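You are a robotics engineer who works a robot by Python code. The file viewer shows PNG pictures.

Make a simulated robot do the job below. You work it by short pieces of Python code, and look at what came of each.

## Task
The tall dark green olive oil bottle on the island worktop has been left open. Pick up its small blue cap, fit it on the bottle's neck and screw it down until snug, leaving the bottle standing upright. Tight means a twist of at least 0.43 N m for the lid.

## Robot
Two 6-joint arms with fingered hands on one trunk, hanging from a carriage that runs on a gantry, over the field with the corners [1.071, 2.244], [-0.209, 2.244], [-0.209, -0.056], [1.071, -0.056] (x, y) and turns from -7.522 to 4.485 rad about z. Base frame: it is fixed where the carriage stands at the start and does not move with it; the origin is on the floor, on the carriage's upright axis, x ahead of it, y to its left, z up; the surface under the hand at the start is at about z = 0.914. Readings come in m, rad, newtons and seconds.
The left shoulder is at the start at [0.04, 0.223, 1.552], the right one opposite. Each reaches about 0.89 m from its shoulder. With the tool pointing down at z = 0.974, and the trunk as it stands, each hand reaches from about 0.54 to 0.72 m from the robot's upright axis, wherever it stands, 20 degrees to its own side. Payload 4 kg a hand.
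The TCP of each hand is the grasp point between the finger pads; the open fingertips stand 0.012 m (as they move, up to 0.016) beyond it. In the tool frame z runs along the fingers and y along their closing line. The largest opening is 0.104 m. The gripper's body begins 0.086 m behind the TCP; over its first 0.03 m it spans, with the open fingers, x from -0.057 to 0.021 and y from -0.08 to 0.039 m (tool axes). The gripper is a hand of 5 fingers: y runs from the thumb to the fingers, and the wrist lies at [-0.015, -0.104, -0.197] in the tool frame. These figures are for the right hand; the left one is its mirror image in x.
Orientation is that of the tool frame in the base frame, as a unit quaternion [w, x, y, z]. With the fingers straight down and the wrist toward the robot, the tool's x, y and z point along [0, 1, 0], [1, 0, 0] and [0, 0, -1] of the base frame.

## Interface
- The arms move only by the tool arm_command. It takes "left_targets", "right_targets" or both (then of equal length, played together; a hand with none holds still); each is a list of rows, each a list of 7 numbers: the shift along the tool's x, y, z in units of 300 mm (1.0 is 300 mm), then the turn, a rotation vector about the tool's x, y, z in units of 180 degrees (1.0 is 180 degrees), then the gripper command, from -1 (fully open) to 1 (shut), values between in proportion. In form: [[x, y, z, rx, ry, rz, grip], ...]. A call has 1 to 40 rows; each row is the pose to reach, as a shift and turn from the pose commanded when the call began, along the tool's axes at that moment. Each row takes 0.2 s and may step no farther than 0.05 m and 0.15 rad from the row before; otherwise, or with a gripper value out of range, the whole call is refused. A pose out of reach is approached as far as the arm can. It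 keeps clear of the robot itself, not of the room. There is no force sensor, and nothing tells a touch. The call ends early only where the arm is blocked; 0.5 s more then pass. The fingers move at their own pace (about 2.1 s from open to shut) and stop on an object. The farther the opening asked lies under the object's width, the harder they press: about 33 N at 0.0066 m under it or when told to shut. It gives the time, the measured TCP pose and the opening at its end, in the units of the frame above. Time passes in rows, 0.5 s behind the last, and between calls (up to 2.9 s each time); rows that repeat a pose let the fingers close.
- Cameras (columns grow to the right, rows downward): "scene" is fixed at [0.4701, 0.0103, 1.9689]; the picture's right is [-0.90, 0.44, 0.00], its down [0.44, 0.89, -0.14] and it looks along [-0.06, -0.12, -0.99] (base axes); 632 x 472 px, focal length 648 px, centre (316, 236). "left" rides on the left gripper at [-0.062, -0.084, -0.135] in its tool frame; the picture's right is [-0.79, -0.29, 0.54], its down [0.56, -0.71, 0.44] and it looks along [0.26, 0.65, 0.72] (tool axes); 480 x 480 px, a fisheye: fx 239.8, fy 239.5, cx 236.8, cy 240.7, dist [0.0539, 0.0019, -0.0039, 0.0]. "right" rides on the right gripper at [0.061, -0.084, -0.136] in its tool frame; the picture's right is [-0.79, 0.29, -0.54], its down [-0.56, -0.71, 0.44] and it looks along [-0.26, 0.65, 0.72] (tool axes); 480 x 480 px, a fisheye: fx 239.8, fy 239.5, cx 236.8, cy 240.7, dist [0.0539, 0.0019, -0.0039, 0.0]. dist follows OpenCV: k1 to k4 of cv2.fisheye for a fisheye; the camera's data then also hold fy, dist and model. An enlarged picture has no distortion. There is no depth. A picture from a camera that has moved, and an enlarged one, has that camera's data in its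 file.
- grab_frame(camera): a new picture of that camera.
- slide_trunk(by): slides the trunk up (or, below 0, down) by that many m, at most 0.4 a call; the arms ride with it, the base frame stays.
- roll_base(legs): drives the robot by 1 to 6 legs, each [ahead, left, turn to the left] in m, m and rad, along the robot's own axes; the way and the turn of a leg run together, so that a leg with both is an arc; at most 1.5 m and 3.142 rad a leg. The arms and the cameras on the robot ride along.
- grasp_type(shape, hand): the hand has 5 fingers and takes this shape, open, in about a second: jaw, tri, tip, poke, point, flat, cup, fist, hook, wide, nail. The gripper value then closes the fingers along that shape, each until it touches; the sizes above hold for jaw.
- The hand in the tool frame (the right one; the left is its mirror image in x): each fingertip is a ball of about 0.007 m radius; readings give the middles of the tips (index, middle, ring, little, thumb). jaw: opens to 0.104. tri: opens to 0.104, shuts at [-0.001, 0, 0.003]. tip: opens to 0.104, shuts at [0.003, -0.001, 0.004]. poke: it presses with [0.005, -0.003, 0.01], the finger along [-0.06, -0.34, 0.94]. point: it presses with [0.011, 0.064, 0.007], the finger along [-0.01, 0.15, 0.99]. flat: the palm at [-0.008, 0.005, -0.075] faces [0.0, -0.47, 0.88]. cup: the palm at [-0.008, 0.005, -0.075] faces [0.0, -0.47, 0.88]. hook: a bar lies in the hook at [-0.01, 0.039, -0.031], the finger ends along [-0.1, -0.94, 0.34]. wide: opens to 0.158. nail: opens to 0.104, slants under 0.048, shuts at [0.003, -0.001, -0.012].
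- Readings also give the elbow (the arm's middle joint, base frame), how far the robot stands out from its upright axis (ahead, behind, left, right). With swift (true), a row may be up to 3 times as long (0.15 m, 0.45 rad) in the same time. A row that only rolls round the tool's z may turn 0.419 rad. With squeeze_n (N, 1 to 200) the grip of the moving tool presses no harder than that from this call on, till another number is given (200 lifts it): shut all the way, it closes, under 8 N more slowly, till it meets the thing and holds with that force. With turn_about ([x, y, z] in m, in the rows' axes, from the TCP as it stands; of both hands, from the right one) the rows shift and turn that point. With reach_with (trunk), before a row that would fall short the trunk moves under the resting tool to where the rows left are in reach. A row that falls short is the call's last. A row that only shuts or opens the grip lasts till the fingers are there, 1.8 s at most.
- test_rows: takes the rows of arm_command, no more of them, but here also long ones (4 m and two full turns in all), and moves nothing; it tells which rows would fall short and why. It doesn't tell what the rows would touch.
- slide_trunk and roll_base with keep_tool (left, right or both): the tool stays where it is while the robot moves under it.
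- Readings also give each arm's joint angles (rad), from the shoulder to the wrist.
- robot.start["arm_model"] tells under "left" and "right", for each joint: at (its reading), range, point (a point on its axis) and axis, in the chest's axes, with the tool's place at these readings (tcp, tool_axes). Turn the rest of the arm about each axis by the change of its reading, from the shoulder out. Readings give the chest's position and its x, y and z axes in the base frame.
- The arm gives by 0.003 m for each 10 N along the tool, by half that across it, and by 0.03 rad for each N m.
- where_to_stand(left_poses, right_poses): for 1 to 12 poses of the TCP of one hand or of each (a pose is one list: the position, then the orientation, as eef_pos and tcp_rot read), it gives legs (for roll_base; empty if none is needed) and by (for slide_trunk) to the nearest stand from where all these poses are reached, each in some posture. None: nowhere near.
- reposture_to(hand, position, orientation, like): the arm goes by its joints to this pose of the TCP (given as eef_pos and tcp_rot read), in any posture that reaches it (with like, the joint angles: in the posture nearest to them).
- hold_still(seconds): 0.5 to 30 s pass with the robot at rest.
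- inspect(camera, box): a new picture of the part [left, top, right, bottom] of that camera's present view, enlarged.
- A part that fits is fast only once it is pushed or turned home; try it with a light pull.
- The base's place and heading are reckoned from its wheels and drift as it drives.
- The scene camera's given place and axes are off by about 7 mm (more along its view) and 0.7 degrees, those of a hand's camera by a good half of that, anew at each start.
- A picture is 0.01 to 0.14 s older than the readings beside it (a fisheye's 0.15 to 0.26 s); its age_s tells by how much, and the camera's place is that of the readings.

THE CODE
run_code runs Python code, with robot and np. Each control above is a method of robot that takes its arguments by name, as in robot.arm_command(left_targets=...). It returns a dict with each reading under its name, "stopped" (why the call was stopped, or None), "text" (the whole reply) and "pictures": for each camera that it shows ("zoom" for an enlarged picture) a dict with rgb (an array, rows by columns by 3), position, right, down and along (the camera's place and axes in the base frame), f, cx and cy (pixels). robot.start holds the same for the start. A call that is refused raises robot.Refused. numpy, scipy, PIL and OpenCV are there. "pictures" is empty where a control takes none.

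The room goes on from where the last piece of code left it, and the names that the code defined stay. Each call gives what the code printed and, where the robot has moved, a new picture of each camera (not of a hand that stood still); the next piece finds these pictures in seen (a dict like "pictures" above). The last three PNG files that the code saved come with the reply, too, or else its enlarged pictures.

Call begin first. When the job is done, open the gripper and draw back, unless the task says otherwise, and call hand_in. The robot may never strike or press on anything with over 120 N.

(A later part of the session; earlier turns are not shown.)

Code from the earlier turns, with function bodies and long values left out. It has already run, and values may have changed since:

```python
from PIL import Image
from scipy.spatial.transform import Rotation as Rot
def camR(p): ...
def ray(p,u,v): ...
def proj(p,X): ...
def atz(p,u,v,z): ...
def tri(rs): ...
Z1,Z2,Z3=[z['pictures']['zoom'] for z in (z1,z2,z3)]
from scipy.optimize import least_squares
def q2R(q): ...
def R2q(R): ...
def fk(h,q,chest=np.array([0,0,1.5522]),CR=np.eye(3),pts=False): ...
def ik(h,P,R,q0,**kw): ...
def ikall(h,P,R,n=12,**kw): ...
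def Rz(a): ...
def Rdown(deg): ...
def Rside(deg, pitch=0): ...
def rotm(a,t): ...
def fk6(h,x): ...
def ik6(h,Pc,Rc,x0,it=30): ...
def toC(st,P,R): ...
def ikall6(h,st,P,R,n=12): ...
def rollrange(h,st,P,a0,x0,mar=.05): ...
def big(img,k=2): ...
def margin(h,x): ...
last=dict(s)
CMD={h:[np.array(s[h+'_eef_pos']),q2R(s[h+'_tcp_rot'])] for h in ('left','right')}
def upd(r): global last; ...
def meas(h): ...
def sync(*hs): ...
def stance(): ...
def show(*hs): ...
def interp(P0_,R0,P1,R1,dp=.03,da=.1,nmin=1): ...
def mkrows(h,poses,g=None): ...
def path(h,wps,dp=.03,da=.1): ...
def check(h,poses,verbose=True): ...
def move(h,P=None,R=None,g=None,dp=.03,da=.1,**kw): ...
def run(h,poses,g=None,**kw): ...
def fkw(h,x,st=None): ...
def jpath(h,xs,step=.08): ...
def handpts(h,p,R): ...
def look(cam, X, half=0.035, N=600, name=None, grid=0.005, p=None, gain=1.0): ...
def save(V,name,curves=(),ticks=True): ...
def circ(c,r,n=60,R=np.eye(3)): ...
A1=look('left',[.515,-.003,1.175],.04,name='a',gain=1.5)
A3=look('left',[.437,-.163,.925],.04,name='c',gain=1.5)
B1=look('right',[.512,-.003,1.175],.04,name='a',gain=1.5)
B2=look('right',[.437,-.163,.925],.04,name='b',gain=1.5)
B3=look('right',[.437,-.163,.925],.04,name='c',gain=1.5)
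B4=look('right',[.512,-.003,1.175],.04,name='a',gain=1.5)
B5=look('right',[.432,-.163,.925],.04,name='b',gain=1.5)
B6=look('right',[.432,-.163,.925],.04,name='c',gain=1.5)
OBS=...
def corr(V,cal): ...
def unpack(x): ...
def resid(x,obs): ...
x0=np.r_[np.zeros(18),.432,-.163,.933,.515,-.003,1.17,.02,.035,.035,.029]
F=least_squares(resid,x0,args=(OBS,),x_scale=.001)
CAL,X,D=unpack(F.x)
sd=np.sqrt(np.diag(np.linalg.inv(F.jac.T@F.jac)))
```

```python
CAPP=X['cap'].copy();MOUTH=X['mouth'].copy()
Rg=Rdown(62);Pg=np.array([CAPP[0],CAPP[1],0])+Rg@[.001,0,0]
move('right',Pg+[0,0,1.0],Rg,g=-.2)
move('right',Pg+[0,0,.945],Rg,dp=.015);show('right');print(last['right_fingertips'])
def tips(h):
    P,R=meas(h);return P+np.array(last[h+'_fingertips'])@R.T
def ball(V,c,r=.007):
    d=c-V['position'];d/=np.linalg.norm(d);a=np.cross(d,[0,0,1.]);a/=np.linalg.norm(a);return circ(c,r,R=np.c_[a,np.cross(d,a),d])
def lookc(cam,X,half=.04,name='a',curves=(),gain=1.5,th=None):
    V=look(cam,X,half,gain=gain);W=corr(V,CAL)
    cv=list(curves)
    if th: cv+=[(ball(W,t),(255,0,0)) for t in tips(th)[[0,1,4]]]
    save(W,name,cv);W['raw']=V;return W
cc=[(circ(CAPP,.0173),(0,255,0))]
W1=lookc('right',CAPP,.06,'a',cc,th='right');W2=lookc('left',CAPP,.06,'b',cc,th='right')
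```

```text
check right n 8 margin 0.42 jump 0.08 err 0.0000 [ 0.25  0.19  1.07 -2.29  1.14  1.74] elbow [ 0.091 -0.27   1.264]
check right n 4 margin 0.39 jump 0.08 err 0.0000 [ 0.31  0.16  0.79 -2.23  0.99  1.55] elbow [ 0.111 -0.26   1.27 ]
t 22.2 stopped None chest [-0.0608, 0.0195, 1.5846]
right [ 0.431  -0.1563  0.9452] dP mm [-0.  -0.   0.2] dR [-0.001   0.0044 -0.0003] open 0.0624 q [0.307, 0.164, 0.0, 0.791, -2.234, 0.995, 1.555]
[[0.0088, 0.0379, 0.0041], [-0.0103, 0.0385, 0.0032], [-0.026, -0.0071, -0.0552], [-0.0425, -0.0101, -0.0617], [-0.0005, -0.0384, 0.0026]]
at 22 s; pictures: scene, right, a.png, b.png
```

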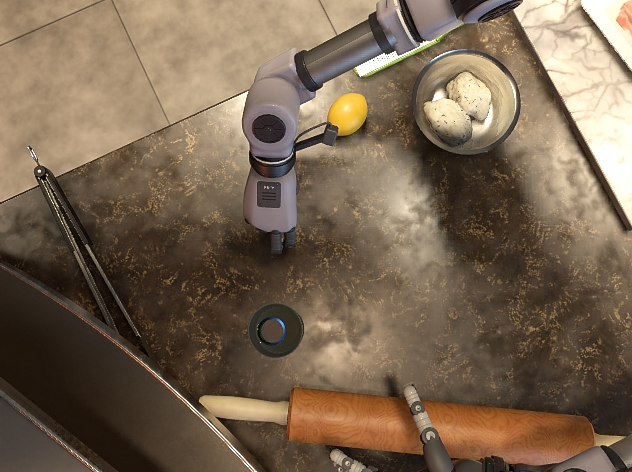

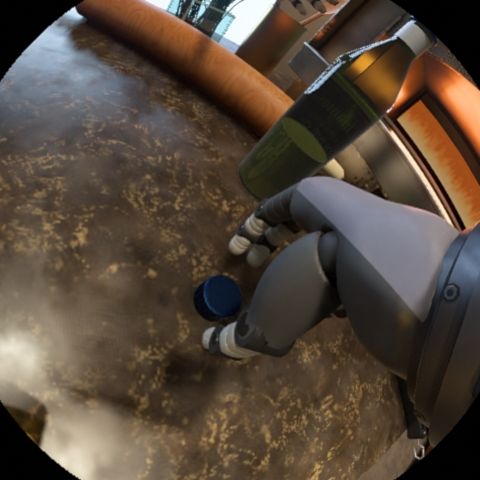

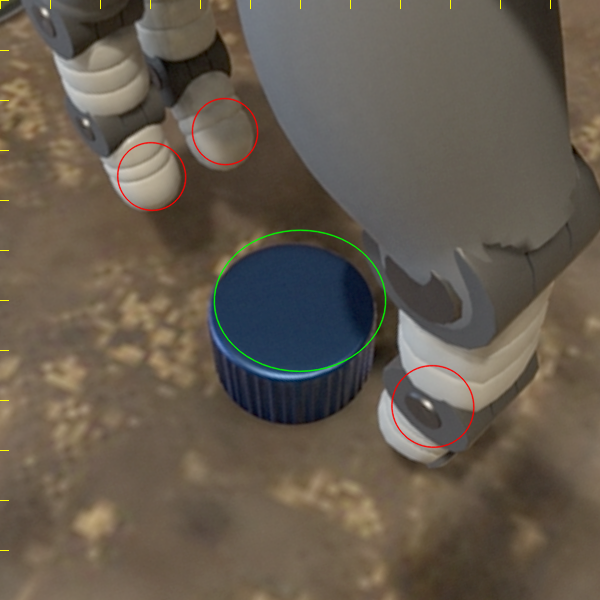

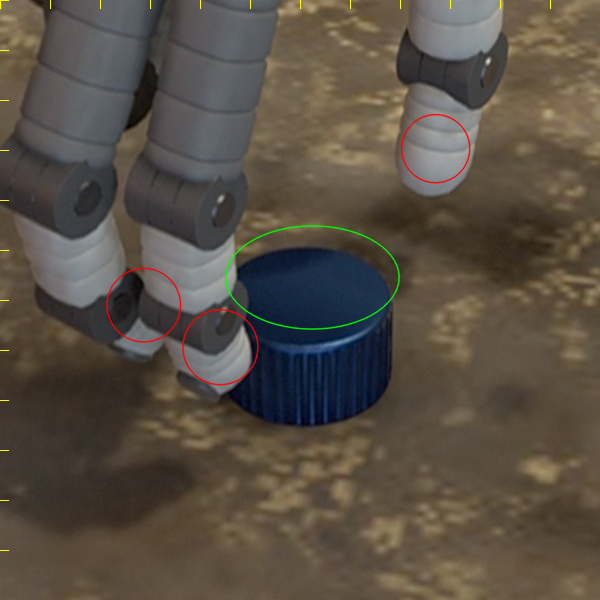

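```python
A3b=look('left',[.437,-.163,.925],.04,gain=1.5)
Image.fromarray(np.hstack([A3['rgb'],A3b['rgb']])).save('a.png')
for V in (A3,A3b,W2['raw'],W1['raw']): print({k:v for k,v in V['src'].items() if k!='rgb'},V['src']['rgb'].shape)
A1b=look('left',[.515,-.003,1.175],.04,gain=1.5)
Image.fromarray(np.hstack([A1['rgb'],A1b['rgb']])).save('b.png')
```

```text
{'position': array([0.3383, 0.2565, 1.2467]), 'right': array([-0.1036, -0.7232,  0.6829]), 'down': array([-0.6   , -0.502 , -0.6228]), 'along': array([ 0.7933, -0.4743, -0.382 ]), 'f': 1298.7, 'cx': -14.9, 'cy': -926.1, 'age_s': 0.2} (480, 480, 3)
{'position': array([0.3386, 0.2564, 1.2465]), 'right': array([-0.1038, -0.7239,  0.6821]), 'down': array([-0.6002, -0.5012, -0.6233]), 'along': array([ 0.7931, -0.4741, -0.3825]), 'f': 1298.7, 'cx': -18.0, 'cy': -926.1, 'age_s': 0.207} (480, 480, 3)
{'position': array([0.3386, 0.2564, 1.2465]), 'right': array([-0.1038, -0.7239,  0.6821]), 'down': array([-0.6002, -0.5012, -0.6233]), 'along': array([ 0.7931, -0.4741, -0.3825]), 'f': 821.1, 'cx': 56.5, 'cy': -533.1, 'age_s': 0.207} (480, 480, 3)
{'position': array([ 0.3383, -0.1997,  1.0808]), 'right': array([ 0.8341, -0.1153,  0.5394]), 'down': array([ 0.1595, -0.8857, -0.436 ]), 'along': array([ 0.5282,  0.4496, -0.7203]), 'f': 462.8, 'cx': 263.2, 'cy': 96.7, 'age_s': 0.219} (480, 480, 3)
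at 22 s; pictures: a.png, b.png
```

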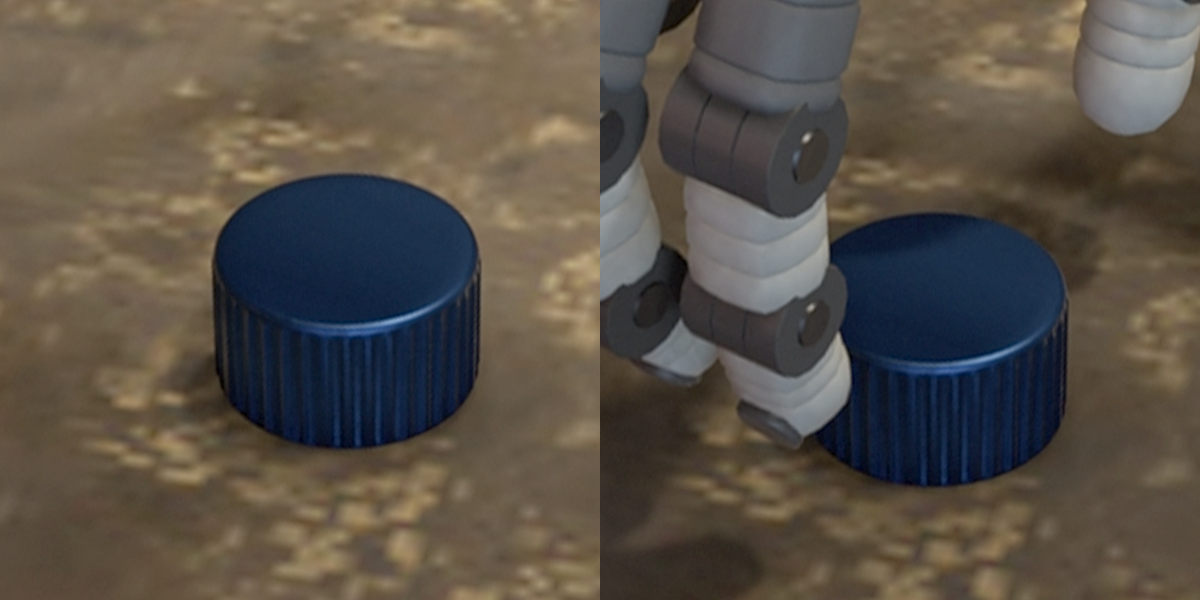

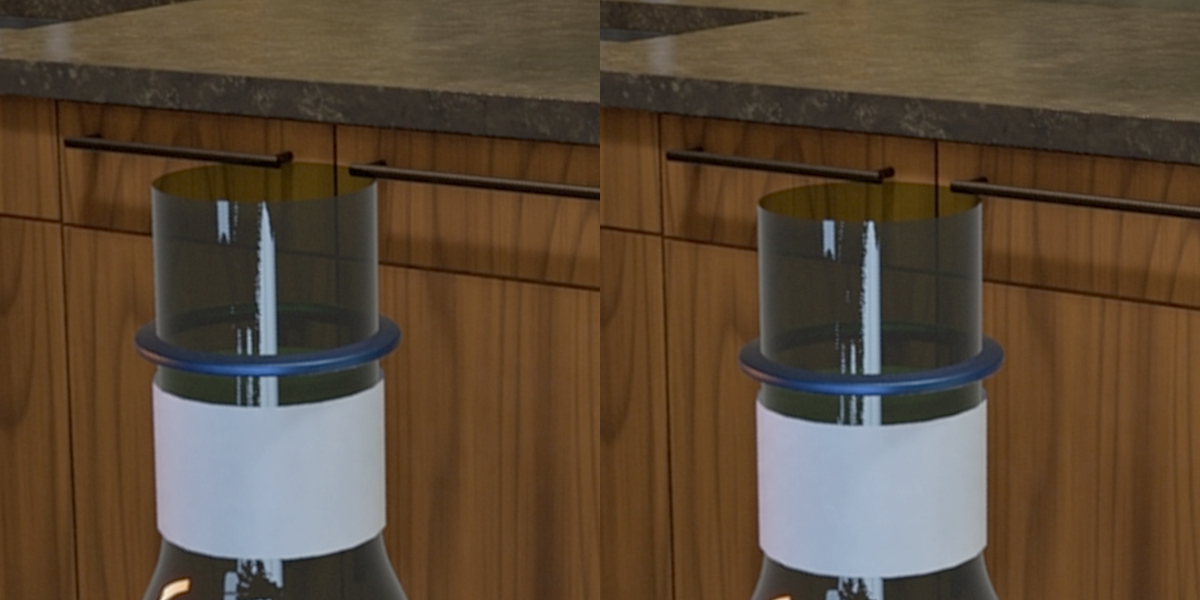

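```python
c=atz(W1,292,313,.9285);print(c)
Pg=np.array([c[0],c[1],0])+Rg@[.001,0,0]
move('right',Pg+[0,0,.929],Rg,dp=.006);show('right')
cc=[(circ(c,.0173),(0,255,0))]
W1=lookc('right',CAPP,.06,'a',cc,th='right');W2=lookc('left',CAPP,.06,'b',cc,th='right')
```

```text
[ 0.4294 -0.1562  0.9285]
check right n 3 margin 0.38 jump 0.03 err 0.0000 [ 0.33  0.16  0.7  -2.2   0.94  1.48] elbow [ 0.117 -0.257  1.272]
t 23.1 stopped None chest [-0.0608, 0.0195, 1.5846]
right [ 0.428  -0.1572  0.9285] dP mm [-0.6 -1.5 -0.5] dR [-0.001   0.0044 -0.0042] open 0.0624 q [0.326, 0.155, 0.0, 0.7, -2.204, 0.948, 1.489]
at 23 s; pictures: scene, right, a.png, b.png
```

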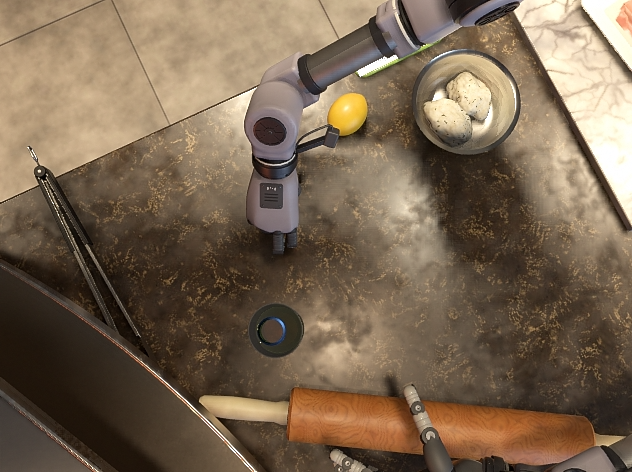

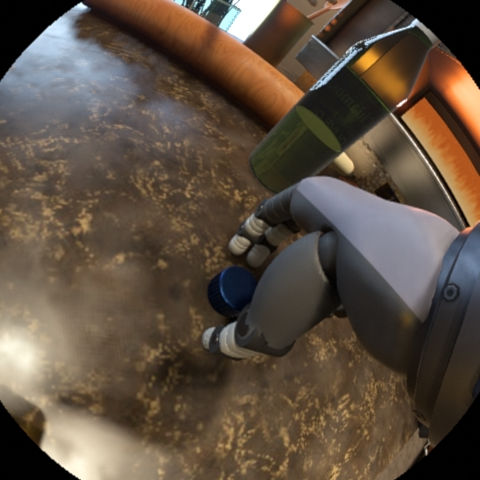

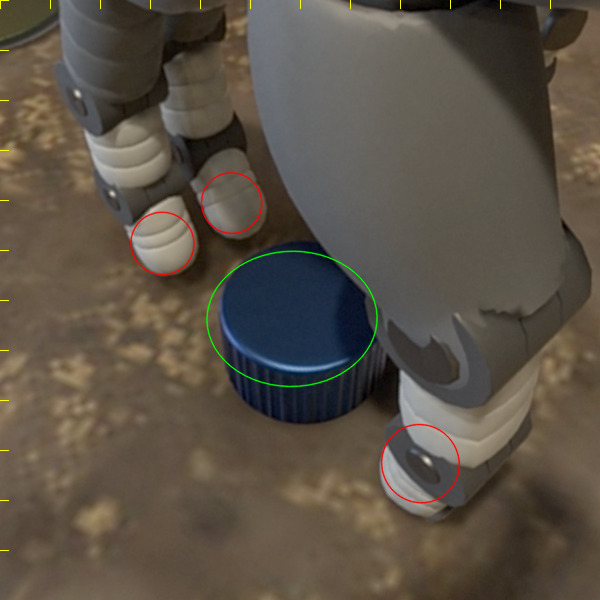

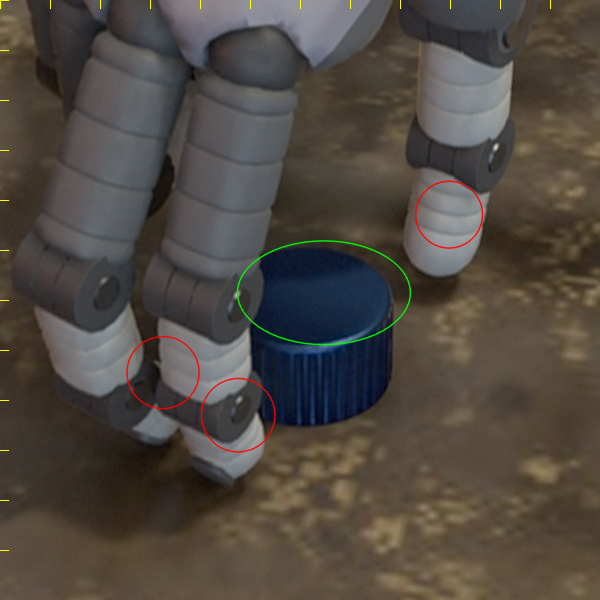

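```python
move('right',CMD['right'][0]+[.002,0,0],Rg)
def grip(h,g,n=1,**kw):
    return run(h,[tuple(CMD[h])]*n,g,**kw)
grip('right',.2);print(last['right_opening'])
grip('right',1.,2,squeeze_n=8);show('right');print(last['right_fingertips'])
W1=lookc('right',CAPP,.04,'a',[],th='right');W2=lookc('left',CAPP,.04,'b',[])
```

```text
check right n 1 margin 0.38 jump 0.02 err 0.0000 [ 0.34  0.15  0.68 -2.2   0.94  1.48] elbow [ 0.12  -0.256  1.274]
0.041
t 26.2 stopped None chest [-0.0608, 0.0195, 1.5846]
right [ 0.4303 -0.1557  0.929 ] dP mm [-0.3  0.   0. ] dR [-0.0015  0.0024 -0.0042] open 0.029 q [0.333, 0.155, 0.0, 0.695, -2.206, 0.948, 1.489]
[[0.0078, 0.0214, 0.004], [-0.0103, 0.0211, 0.0037], [-0.0261, -0.0064, -0.0585], [-0.0427, -0.0087, -0.0654], [0.0004, -0.0221, 0.0029]]
at 26 s; pictures: scene, right, a.png, b.png
```

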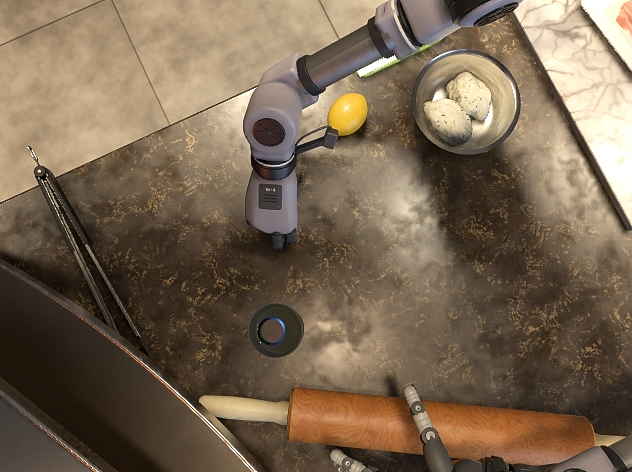

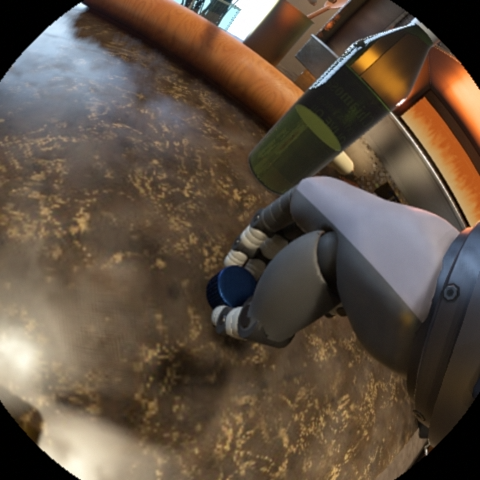

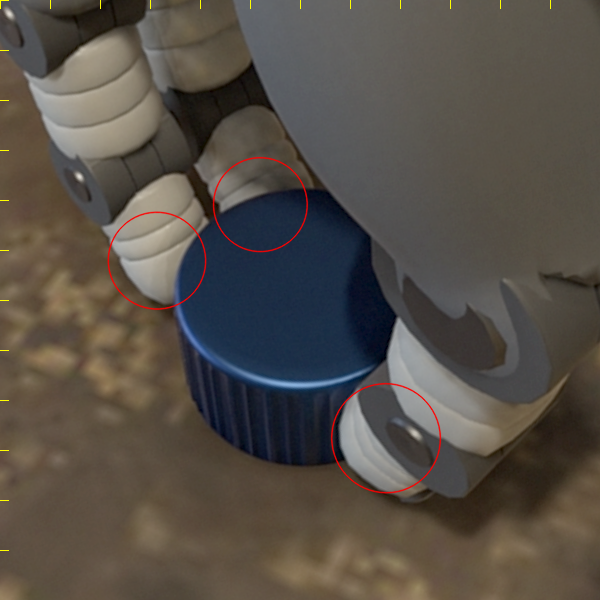

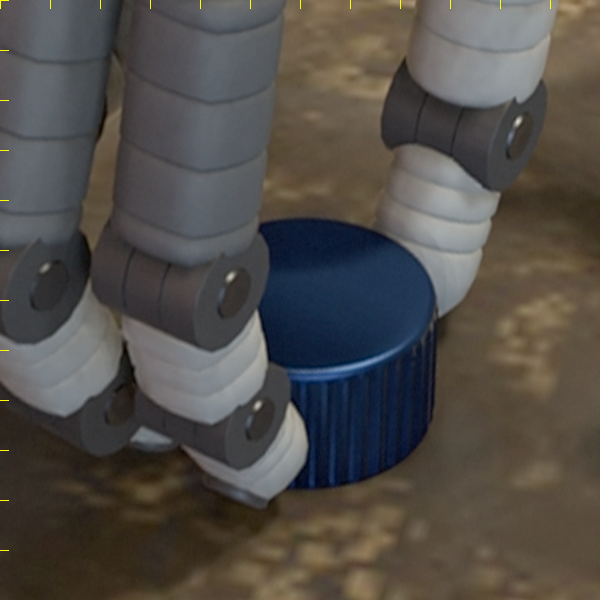

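```python
grip('right',1.,2,squeeze_n=14)
H0=lookc('right',meas('right')[0]+[0,0,.003],.04,'c',[],th='right')
move('right',CMD['right'][0]+[0,0,.03],Rg,dp=.008)
move('right',[.43,-.15,1.22],Rdown(90),dp=.025);show('right');print(last['right_fingertips'])
Pc=meas('right')[0]
W1=lookc('right',Pc+[0,0,.003],.04,'a',[],th='right');W2=lookc('left',Pc,.04,'b',[])
```

```text
check right n 4 margin 0.38 jump 0.05 err 0.0000 [ 0.28  0.17  0.87 -2.25  1.03  1.6 ] elbow [ 0.103 -0.262  1.268]
check right n 11 margin 0.14 jump 0.10 err 0.0000 [ 0.47  0.25  1.45 -2.23  1.87  1.77] elbow [ 0.158 -0.287  1.301]
t 30.9 stopped None chest [-0.0609, 0.0195, 1.5846]
right [ 0.4298 -0.1484  1.2197] dP mm [-0.2  1.6 -0.3] dR [-0.002 -0.004 -0.004] open 0.0272 q [0.468, 0.243, 0.0, 1.459, -2.231, 1.868, 1.772]
[[0.0076, 0.0208, 0.004], [-0.0097, 0.0198, 0.004], [-0.0266, -0.005, -0.0648], [-0.0433, -0.008, -0.0706], [0.0003, -0.0204, 0.0028]]
at 31 s; pictures: scene, right, c.png, a.png, b.png
```

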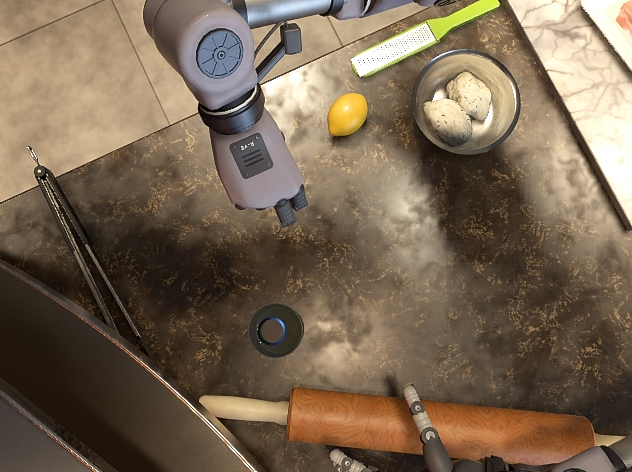

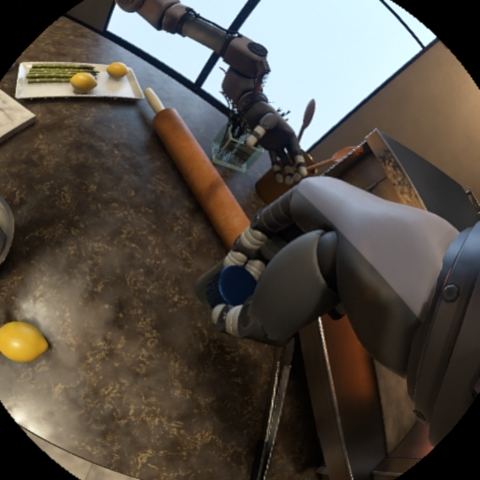

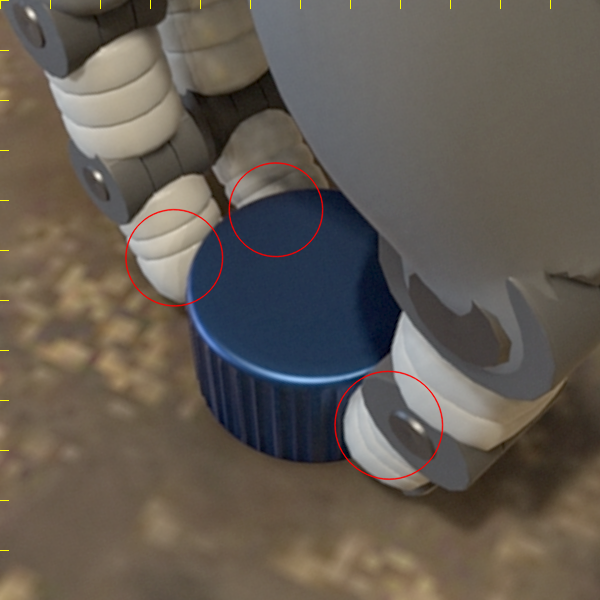

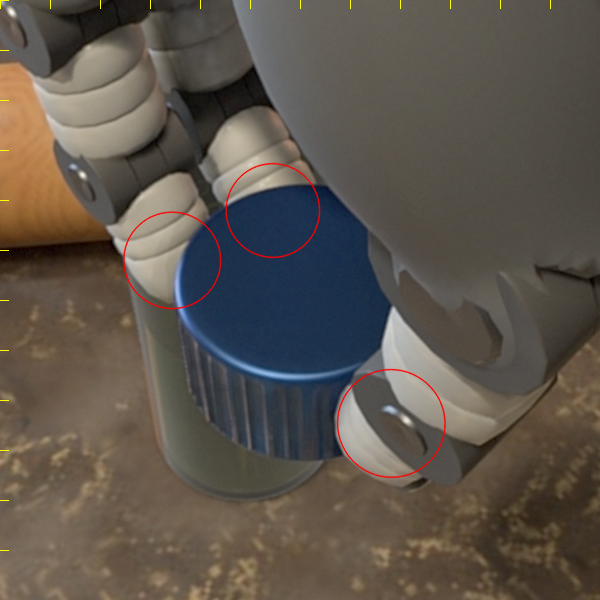

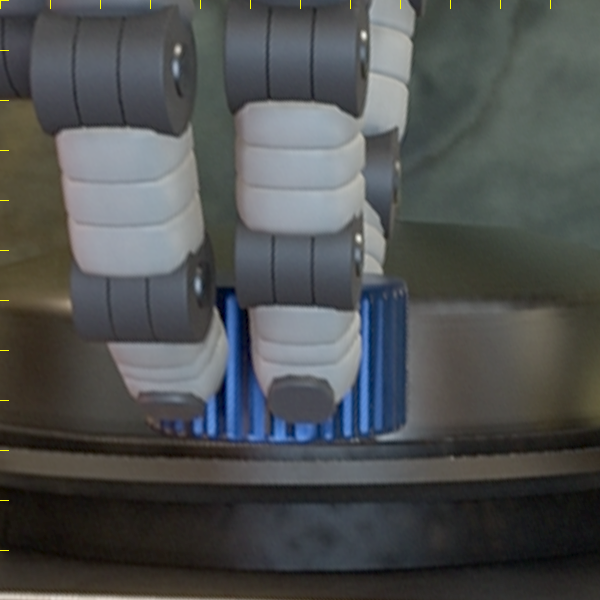

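```python
move('right',[.42,-.19,1.22],Rdown(80))
Rh=Rside(-78,10);fw=Rz(np.radians(-78))@[1,0,0]
Ph=np.array([MOUTH[0],MOUTH[1],1.058])+fw*.004
ps=path('left',[(Ph-fw*.11+[0,0,.05],Rh),(Ph-fw*.07+[0,0,.025],Rh),(Ph+[0,0,.012],Rh),(Ph,Rh)],dp=.02)
check('left',ps);print(robot.test_rows(left_targets=mkrows('left',ps))['text'])
ps=path('left',[(Ph-fw*.11+[0,0,.05],Rh),(Ph-fw*.07+[0,0,.025],Rh)],dp=.02)
run('left',ps);show()
cc=[(circ([MOUTH[0],MOUTH[1],z],r),(0,255,0)) for z,r in ((.916,.036),(1.06,.0375),(1.168,.0176),(1.189,.0146))]
W1=lookc('left',[MOUTH[0],MOUTH[1],1.08],.13,'a',cc,th='left');W2=lookc('right',[.5,.05,1.04],.16,'b',cc,th='left');W3=lookc('scene',[.5,.05,1.06],.12,'c',cc,th='left')
```

```text
check right n 2 margin 0.19 jump 0.07 err 0.0000 [ 0.39  0.38  1.53 -2.12  1.76  1.91] elbow [ 0.13  -0.33   1.301]
check left n 13 margin 0.11 jump 0.11 err 0.0000 [ 0.33 -0.1   0.88  1.71 -0.65 -0.52] elbow [0.12  0.207 1.271]
every row is in reach
left fingertips at the last pose, as now bent (base frame): [[0.577, 0.006, 1.069], [0.577, 0.009, 1.049], [0.575, 0.017, 1.029], [0.567, 0.037, 1.008], [0.462, -0.015, 1.059]]
t 33.7 stopped None chest [-0.0608, 0.0196, 1.5846]
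left [0.5032 0.0672 1.0848] dP mm [-0.3 -0.8  1.8] dR [-0.002  -0.0035  0.0005] open 0.104 q [0.192, -0.007, 0.0, 1.192, 1.573, -0.698, -0.232]
right [ 0.4206 -0.1875  1.2209] dP mm [0.6 2.5 0.9] dR [0.     0.     0.0043] open 0.0272 q [0.394, 0.372, 0.0, 1.532, -2.122, 1.766, 1.911]
at 34 s; pictures: scene, right, left, a.png, b.png, c.png
```

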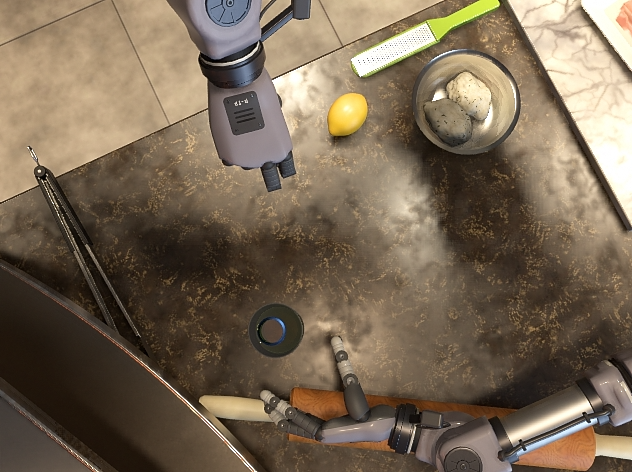

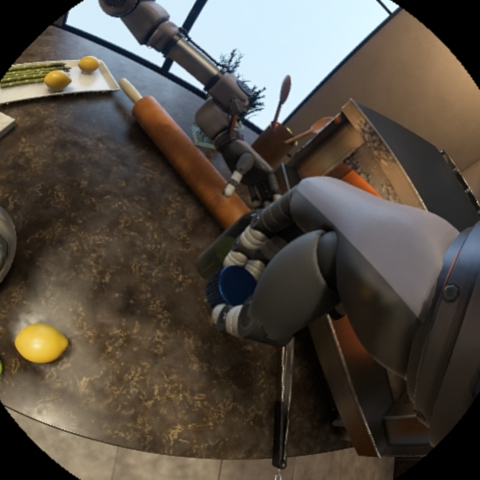

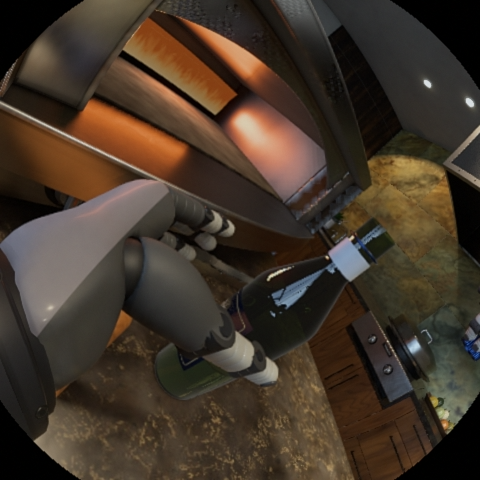

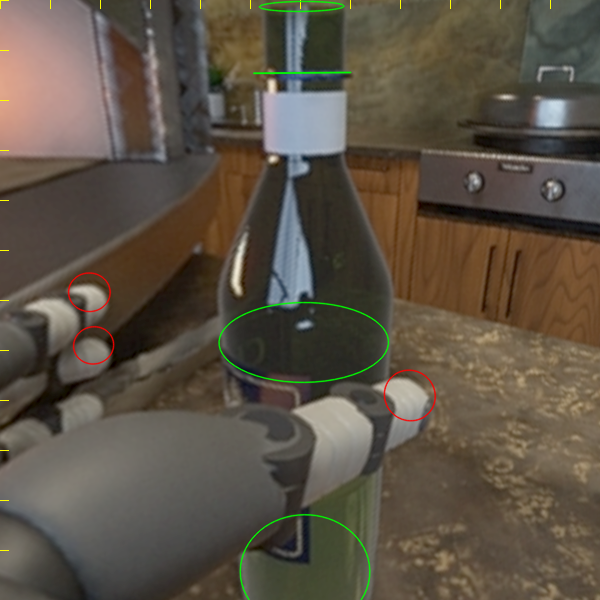

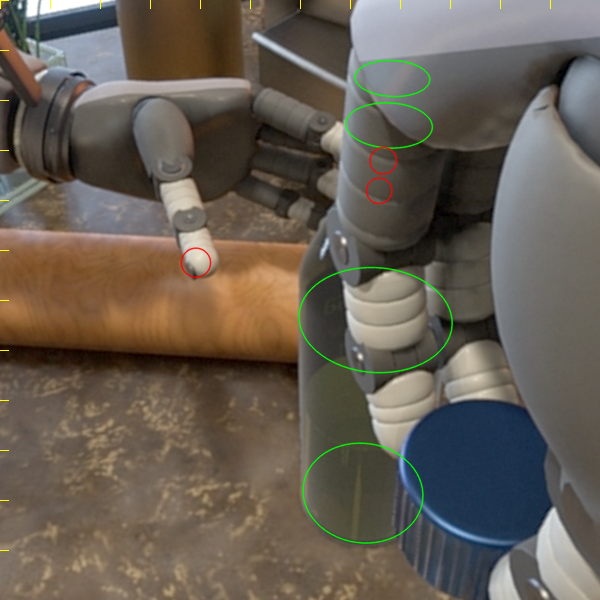

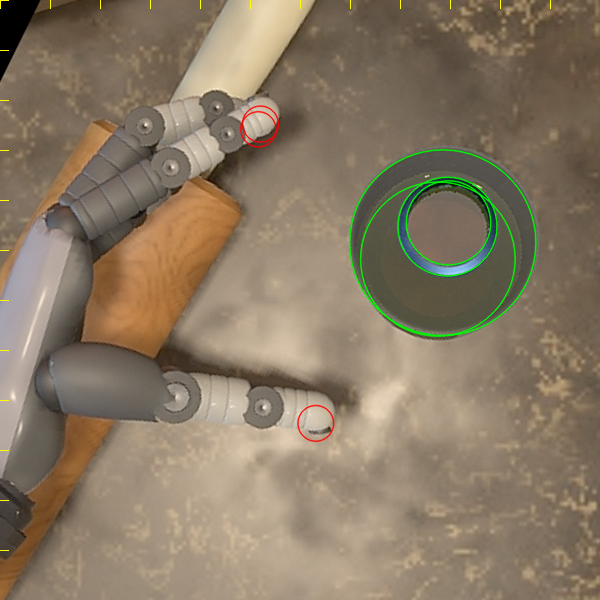

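```python
Ph=Ph+[-.0005,0,.001]
ps=path('left',[(Ph+[0,0,.012],Rh),(Ph,Rh)],dp=.012)
run('left',ps);show('left')
W1=lookc('left',[MOUTH[0],MOUTH[1],1.17],.04,'a',cc);W2=lookc('right',[.5,.05,1.04],.12,'b',cc,th='left');W3=lookc('scene',[.51,.02,1.06],.10,'c',cc,th='left')
```

```text
t 35.6 stopped None chest [-0.0609, 0.0195, 1.5846]
left [ 0.5188 -0.002   1.0603] dP mm [ 1.2 -1.5  1.3] dR [-0.0031 -0.0025 -0.0005] open 0.104 q [0.321, -0.108, 0.0, 0.904, 1.693, -0.651, -0.492]
at 36 s; pictures: scene, left, a.png, b.png, c.png
```

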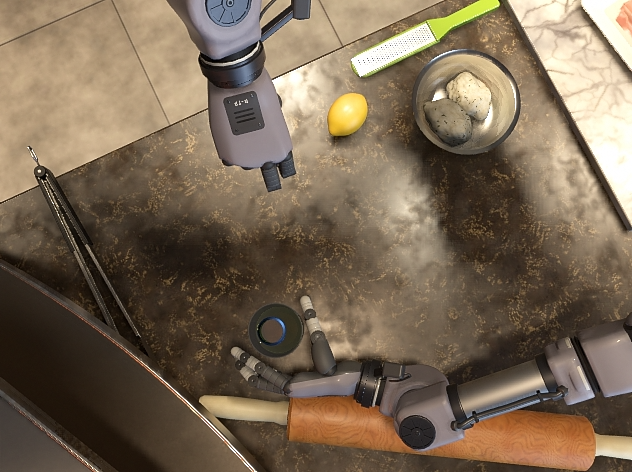

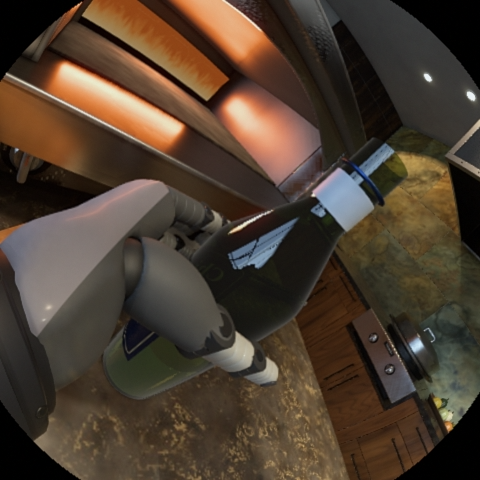

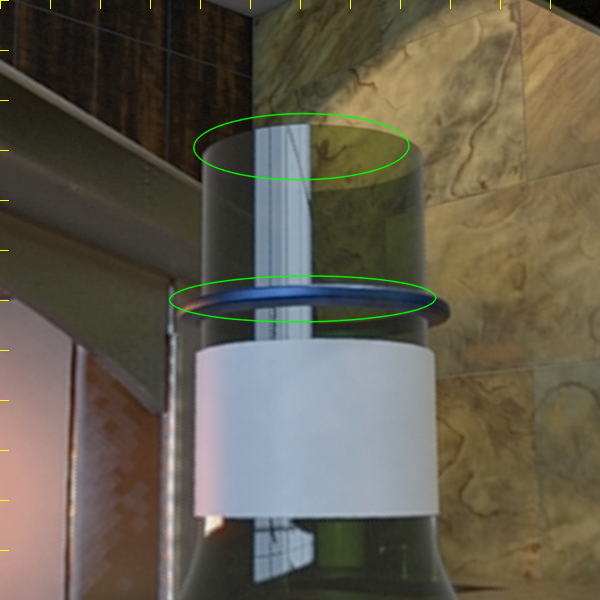

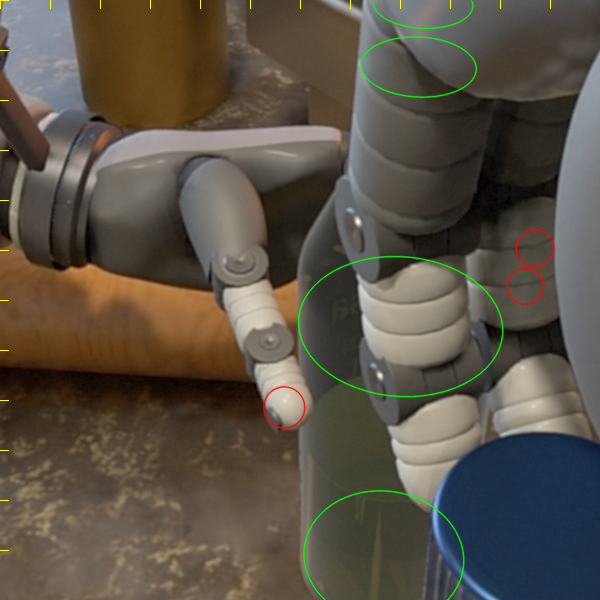

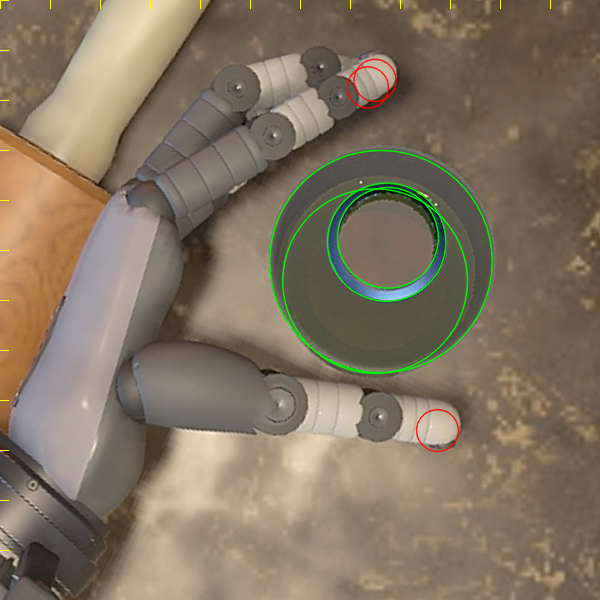

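```python
lt=Rh[:,1]
Ph=Ph-fw*.004-lt*.003
move('left',Ph,Rh)
N0=lookc('scene',[.517,.003,1.168],.05,'a',cc)
grip('left',-.7);print(last['left_opening'])
grip('left',1.,3,squeeze_n=5);show('left');print(last['left_fingertips'])
N1=lookc('scene',[.517,.003,1.168],.05,'b',cc)
grip('left',1.,3,squeeze_n=25);show('left');print(last['left_fingertips'])
N2=lookc('scene',[.517,.003,1.168],.05,'c',cc)
```

```text
check left n 1 margin 0.12 jump 0.02 err 0.0001 [ 0.31 -0.1   0.92  1.69 -0.65 -0.49] elbow [0.112 0.207 1.267]
0.0918
t 39.9 stopped None chest [-0.0607, 0.0195, 1.5846]
left [0.5145 0.0039 1.06  ] dP mm [0.7 1.1 1. ] dR [-0.0014 -0.0003 -0.0003] open 0.0713 q [0.304, -0.103, 0.0, 0.932, 1.681, -0.653, -0.475]
[[-0.0095, 0.041, 0.0036], [0.0103, 0.0408, 0.0041], [0.0295, 0.0415, 0.0], [0.0509, 0.0378, -0.0122], [0.0, -0.0447, 0.0027]]
t 41.0 stopped None chest [-0.0608, 0.0194, 1.5846]
left [0.5145 0.0033 1.06  ] dP mm [0.7 0.5 1. ] dR [-0.0011 -0.0025  0.0015] open 0.065 q [0.304, -0.105, 0.0, 0.932, 1.681, -0.651, -0.478]
[[-0.0087, 0.0383, 0.0038], [0.0096, 0.0402, 0.004], [0.0287, 0.0403, 0.0001], [0.0515, 0.0369, -0.012], [0.0003, -0.0406, 0.003]]
at 41 s; pictures: scene, left, a.png, b.png, c.png
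```

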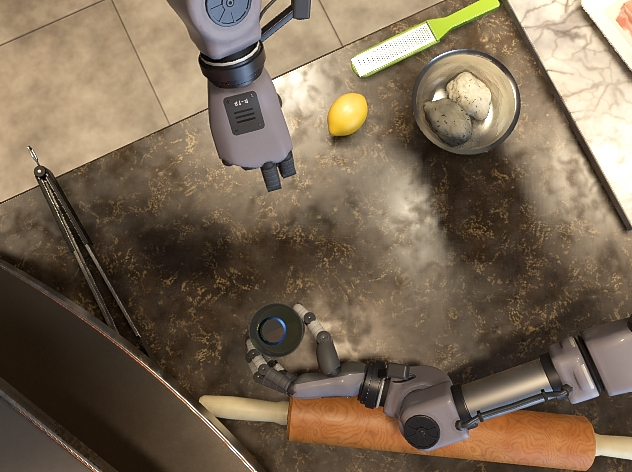

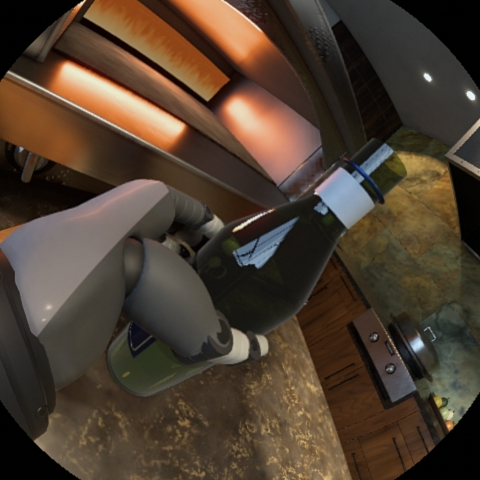

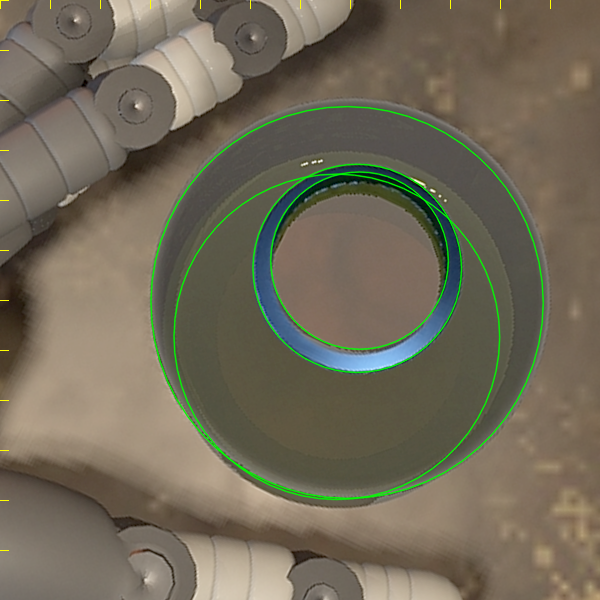

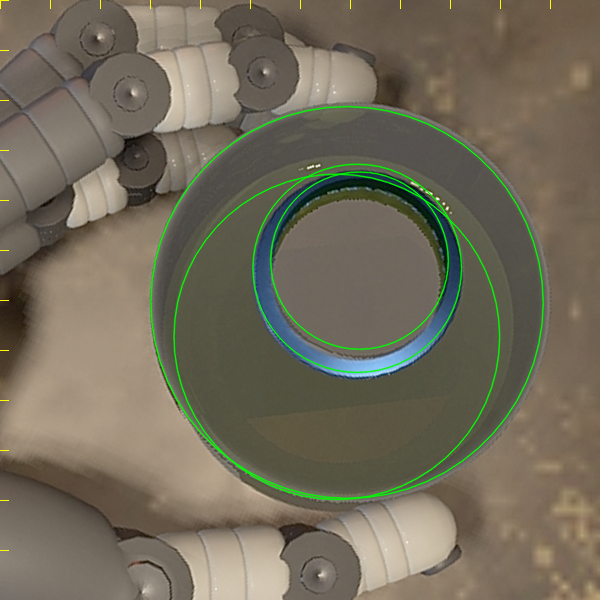

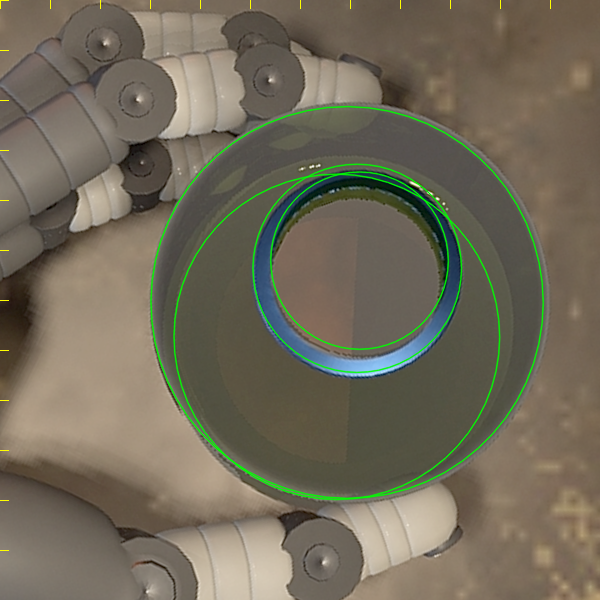

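```python
MOUTH=MOUTH+[-.001,0,0]
cc=[(circ([MOUTH[0],MOUTH[1],z],r),(0,255,0)) for z,r in ((1.168,.0176),(1.189,.0146))]
NL=lookc('left',[MOUTH[0],MOUTH[1],1.19],.04,'c',cc)
coff=np.array([-.001,0,0])
def onneck(a,z,d=(0,0)):
    R=Rdown(a);return np.array([MOUTH[0]+d[0],MOUTH[1]+d[1],z])-R@coff,R
ps=path('right',[([.47,-.08,1.24],Rdown(100)),onneck(116,1.235),onneck(116,1.216)],dp=.02)
p2=ps+[onneck(a,1.186) for a in range(116,50,-5)]
check('right',p2[:len(ps)+1]);check('right',p2)
print(robot.test_rows(right_targets=mkrows('right',p2))['text'])
run('right',ps);show()
W1=lookc('left',[MOUTH[0],MOUTH[1],1.19],.04,'a',cc);W2=lookc('right',[MOUTH[0],MOUTH[1],1.195],.04,'b',cc)
```

```text
check right n 14 margin 0.06 jump 0.15 err 0.0000 [ 0.94 -0.11  0.54 -2.6   1.71  1.23] elbow [ 0.273 -0.166  1.406]
check right n 27 margin 0.06 jump 0.15 err 0.0000 [ 0.49 -0.14  1.36 -2.79  1.42  2.31] elbow [ 0.166 -0.155  1.298]
every row is in reach
right fingertips at the last pose, as now bent (base frame): [[0.523, 0.024, 1.182], [0.536, 0.013, 1.182], [0.534, -0.016, 1.252], [0.545, -0.028, 1.257], [0.501, -0.012, 1.183]]
t 44.1 stopped None chest [-0.0608, 0.0194, 1.5847]
left [0.5145 0.0033 1.0601] dP mm [0.7 0.5 1.1] dR [-0.002  -0.0035  0.0005] open 0.0631 q [0.304, -0.105, 0.0, 0.932, 1.681, -0.653, -0.476]
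right [0.5159 0.0029 1.2166] dP mm [ 0.6 -0.1  0.6] dR [0.0039 0.0009 0.0003] open 0.026 q [0.932, -0.112, 0.0, 0.642, -2.59, 1.792, 1.279]
at 44 s; pictures: scene, right, c.png, a.png, b.png
```

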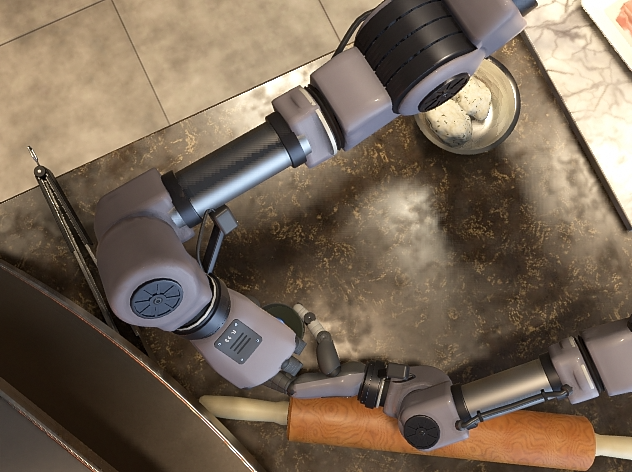

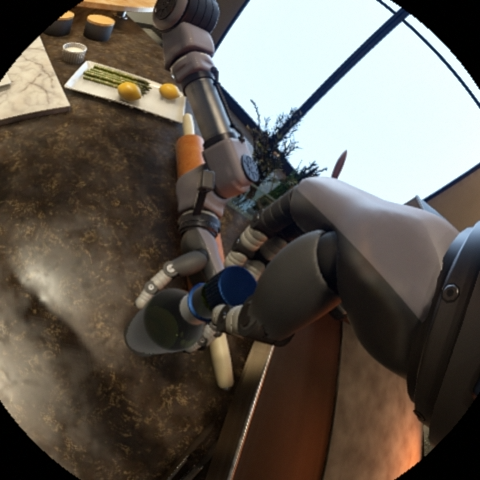

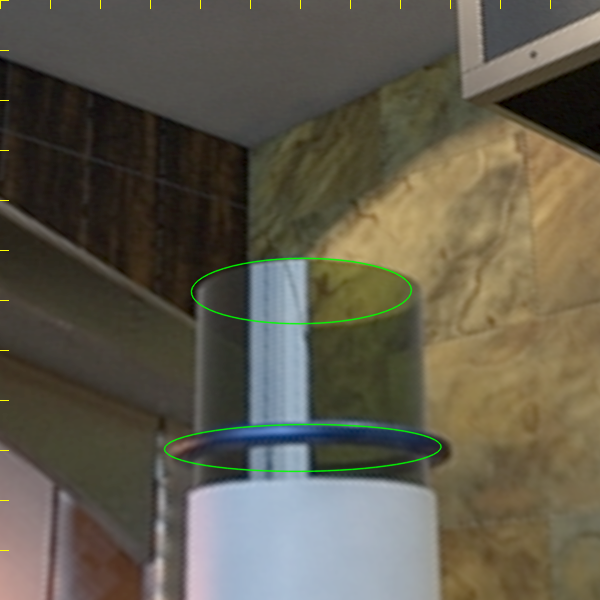

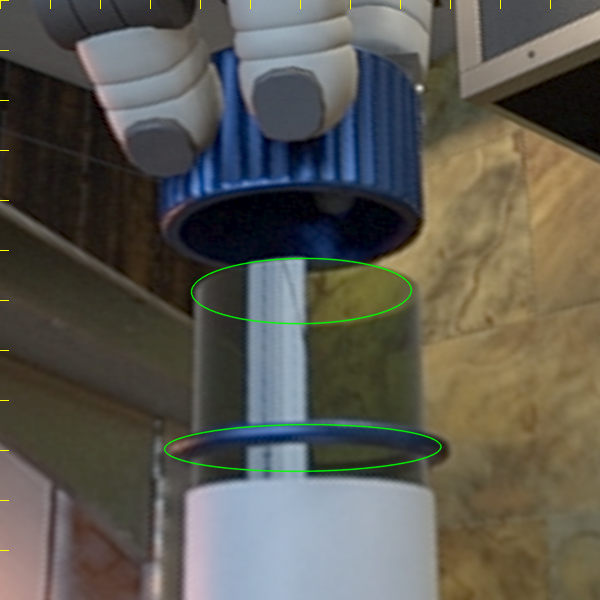

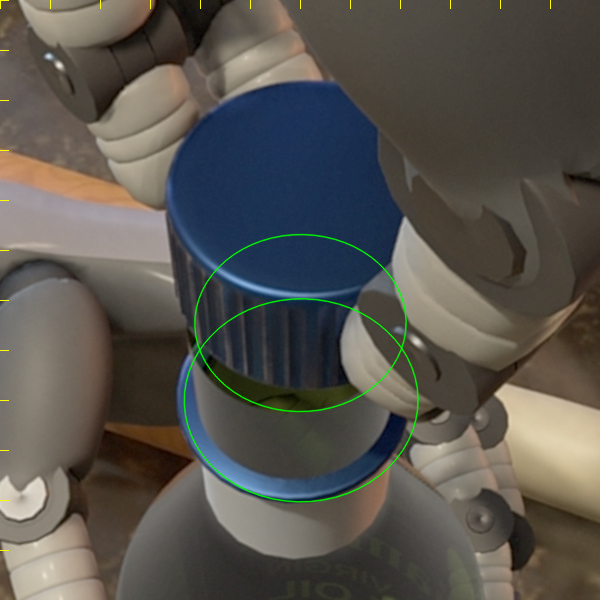

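```python
dd=np.array([-.0024,0])
move('right',*onneck(116,1.211,dd));show('right')
def views(z=1.19,half=.03):
    global W1,W2
    W1=lookc('left',[MOUTH[0],MOUTH[1],z],half,'a');W2=lookc('right',[MOUTH[0],MOUTH[1],z+.005],half,'b')
views()
```

```text
check right n 1 margin 0.11 jump 0.01 err 0.0000 [ 0.92 -0.11  0.65 -2.6   1.79  1.28] elbow [ 0.269 -0.165  1.401]
t 44.8 stopped None chest [-0.0608, 0.0194, 1.5846]
right [0.514  0.0031 1.2103] dP mm [ 1.1  0.1 -0.7] dR [ 0.0039  0.0009 -0.0021] open 0.026 q [0.916, -0.112, 0.0, 0.656, -2.592, 1.791, 1.278]
at 45 s; pictures: scene, right, a.png, b.png
```

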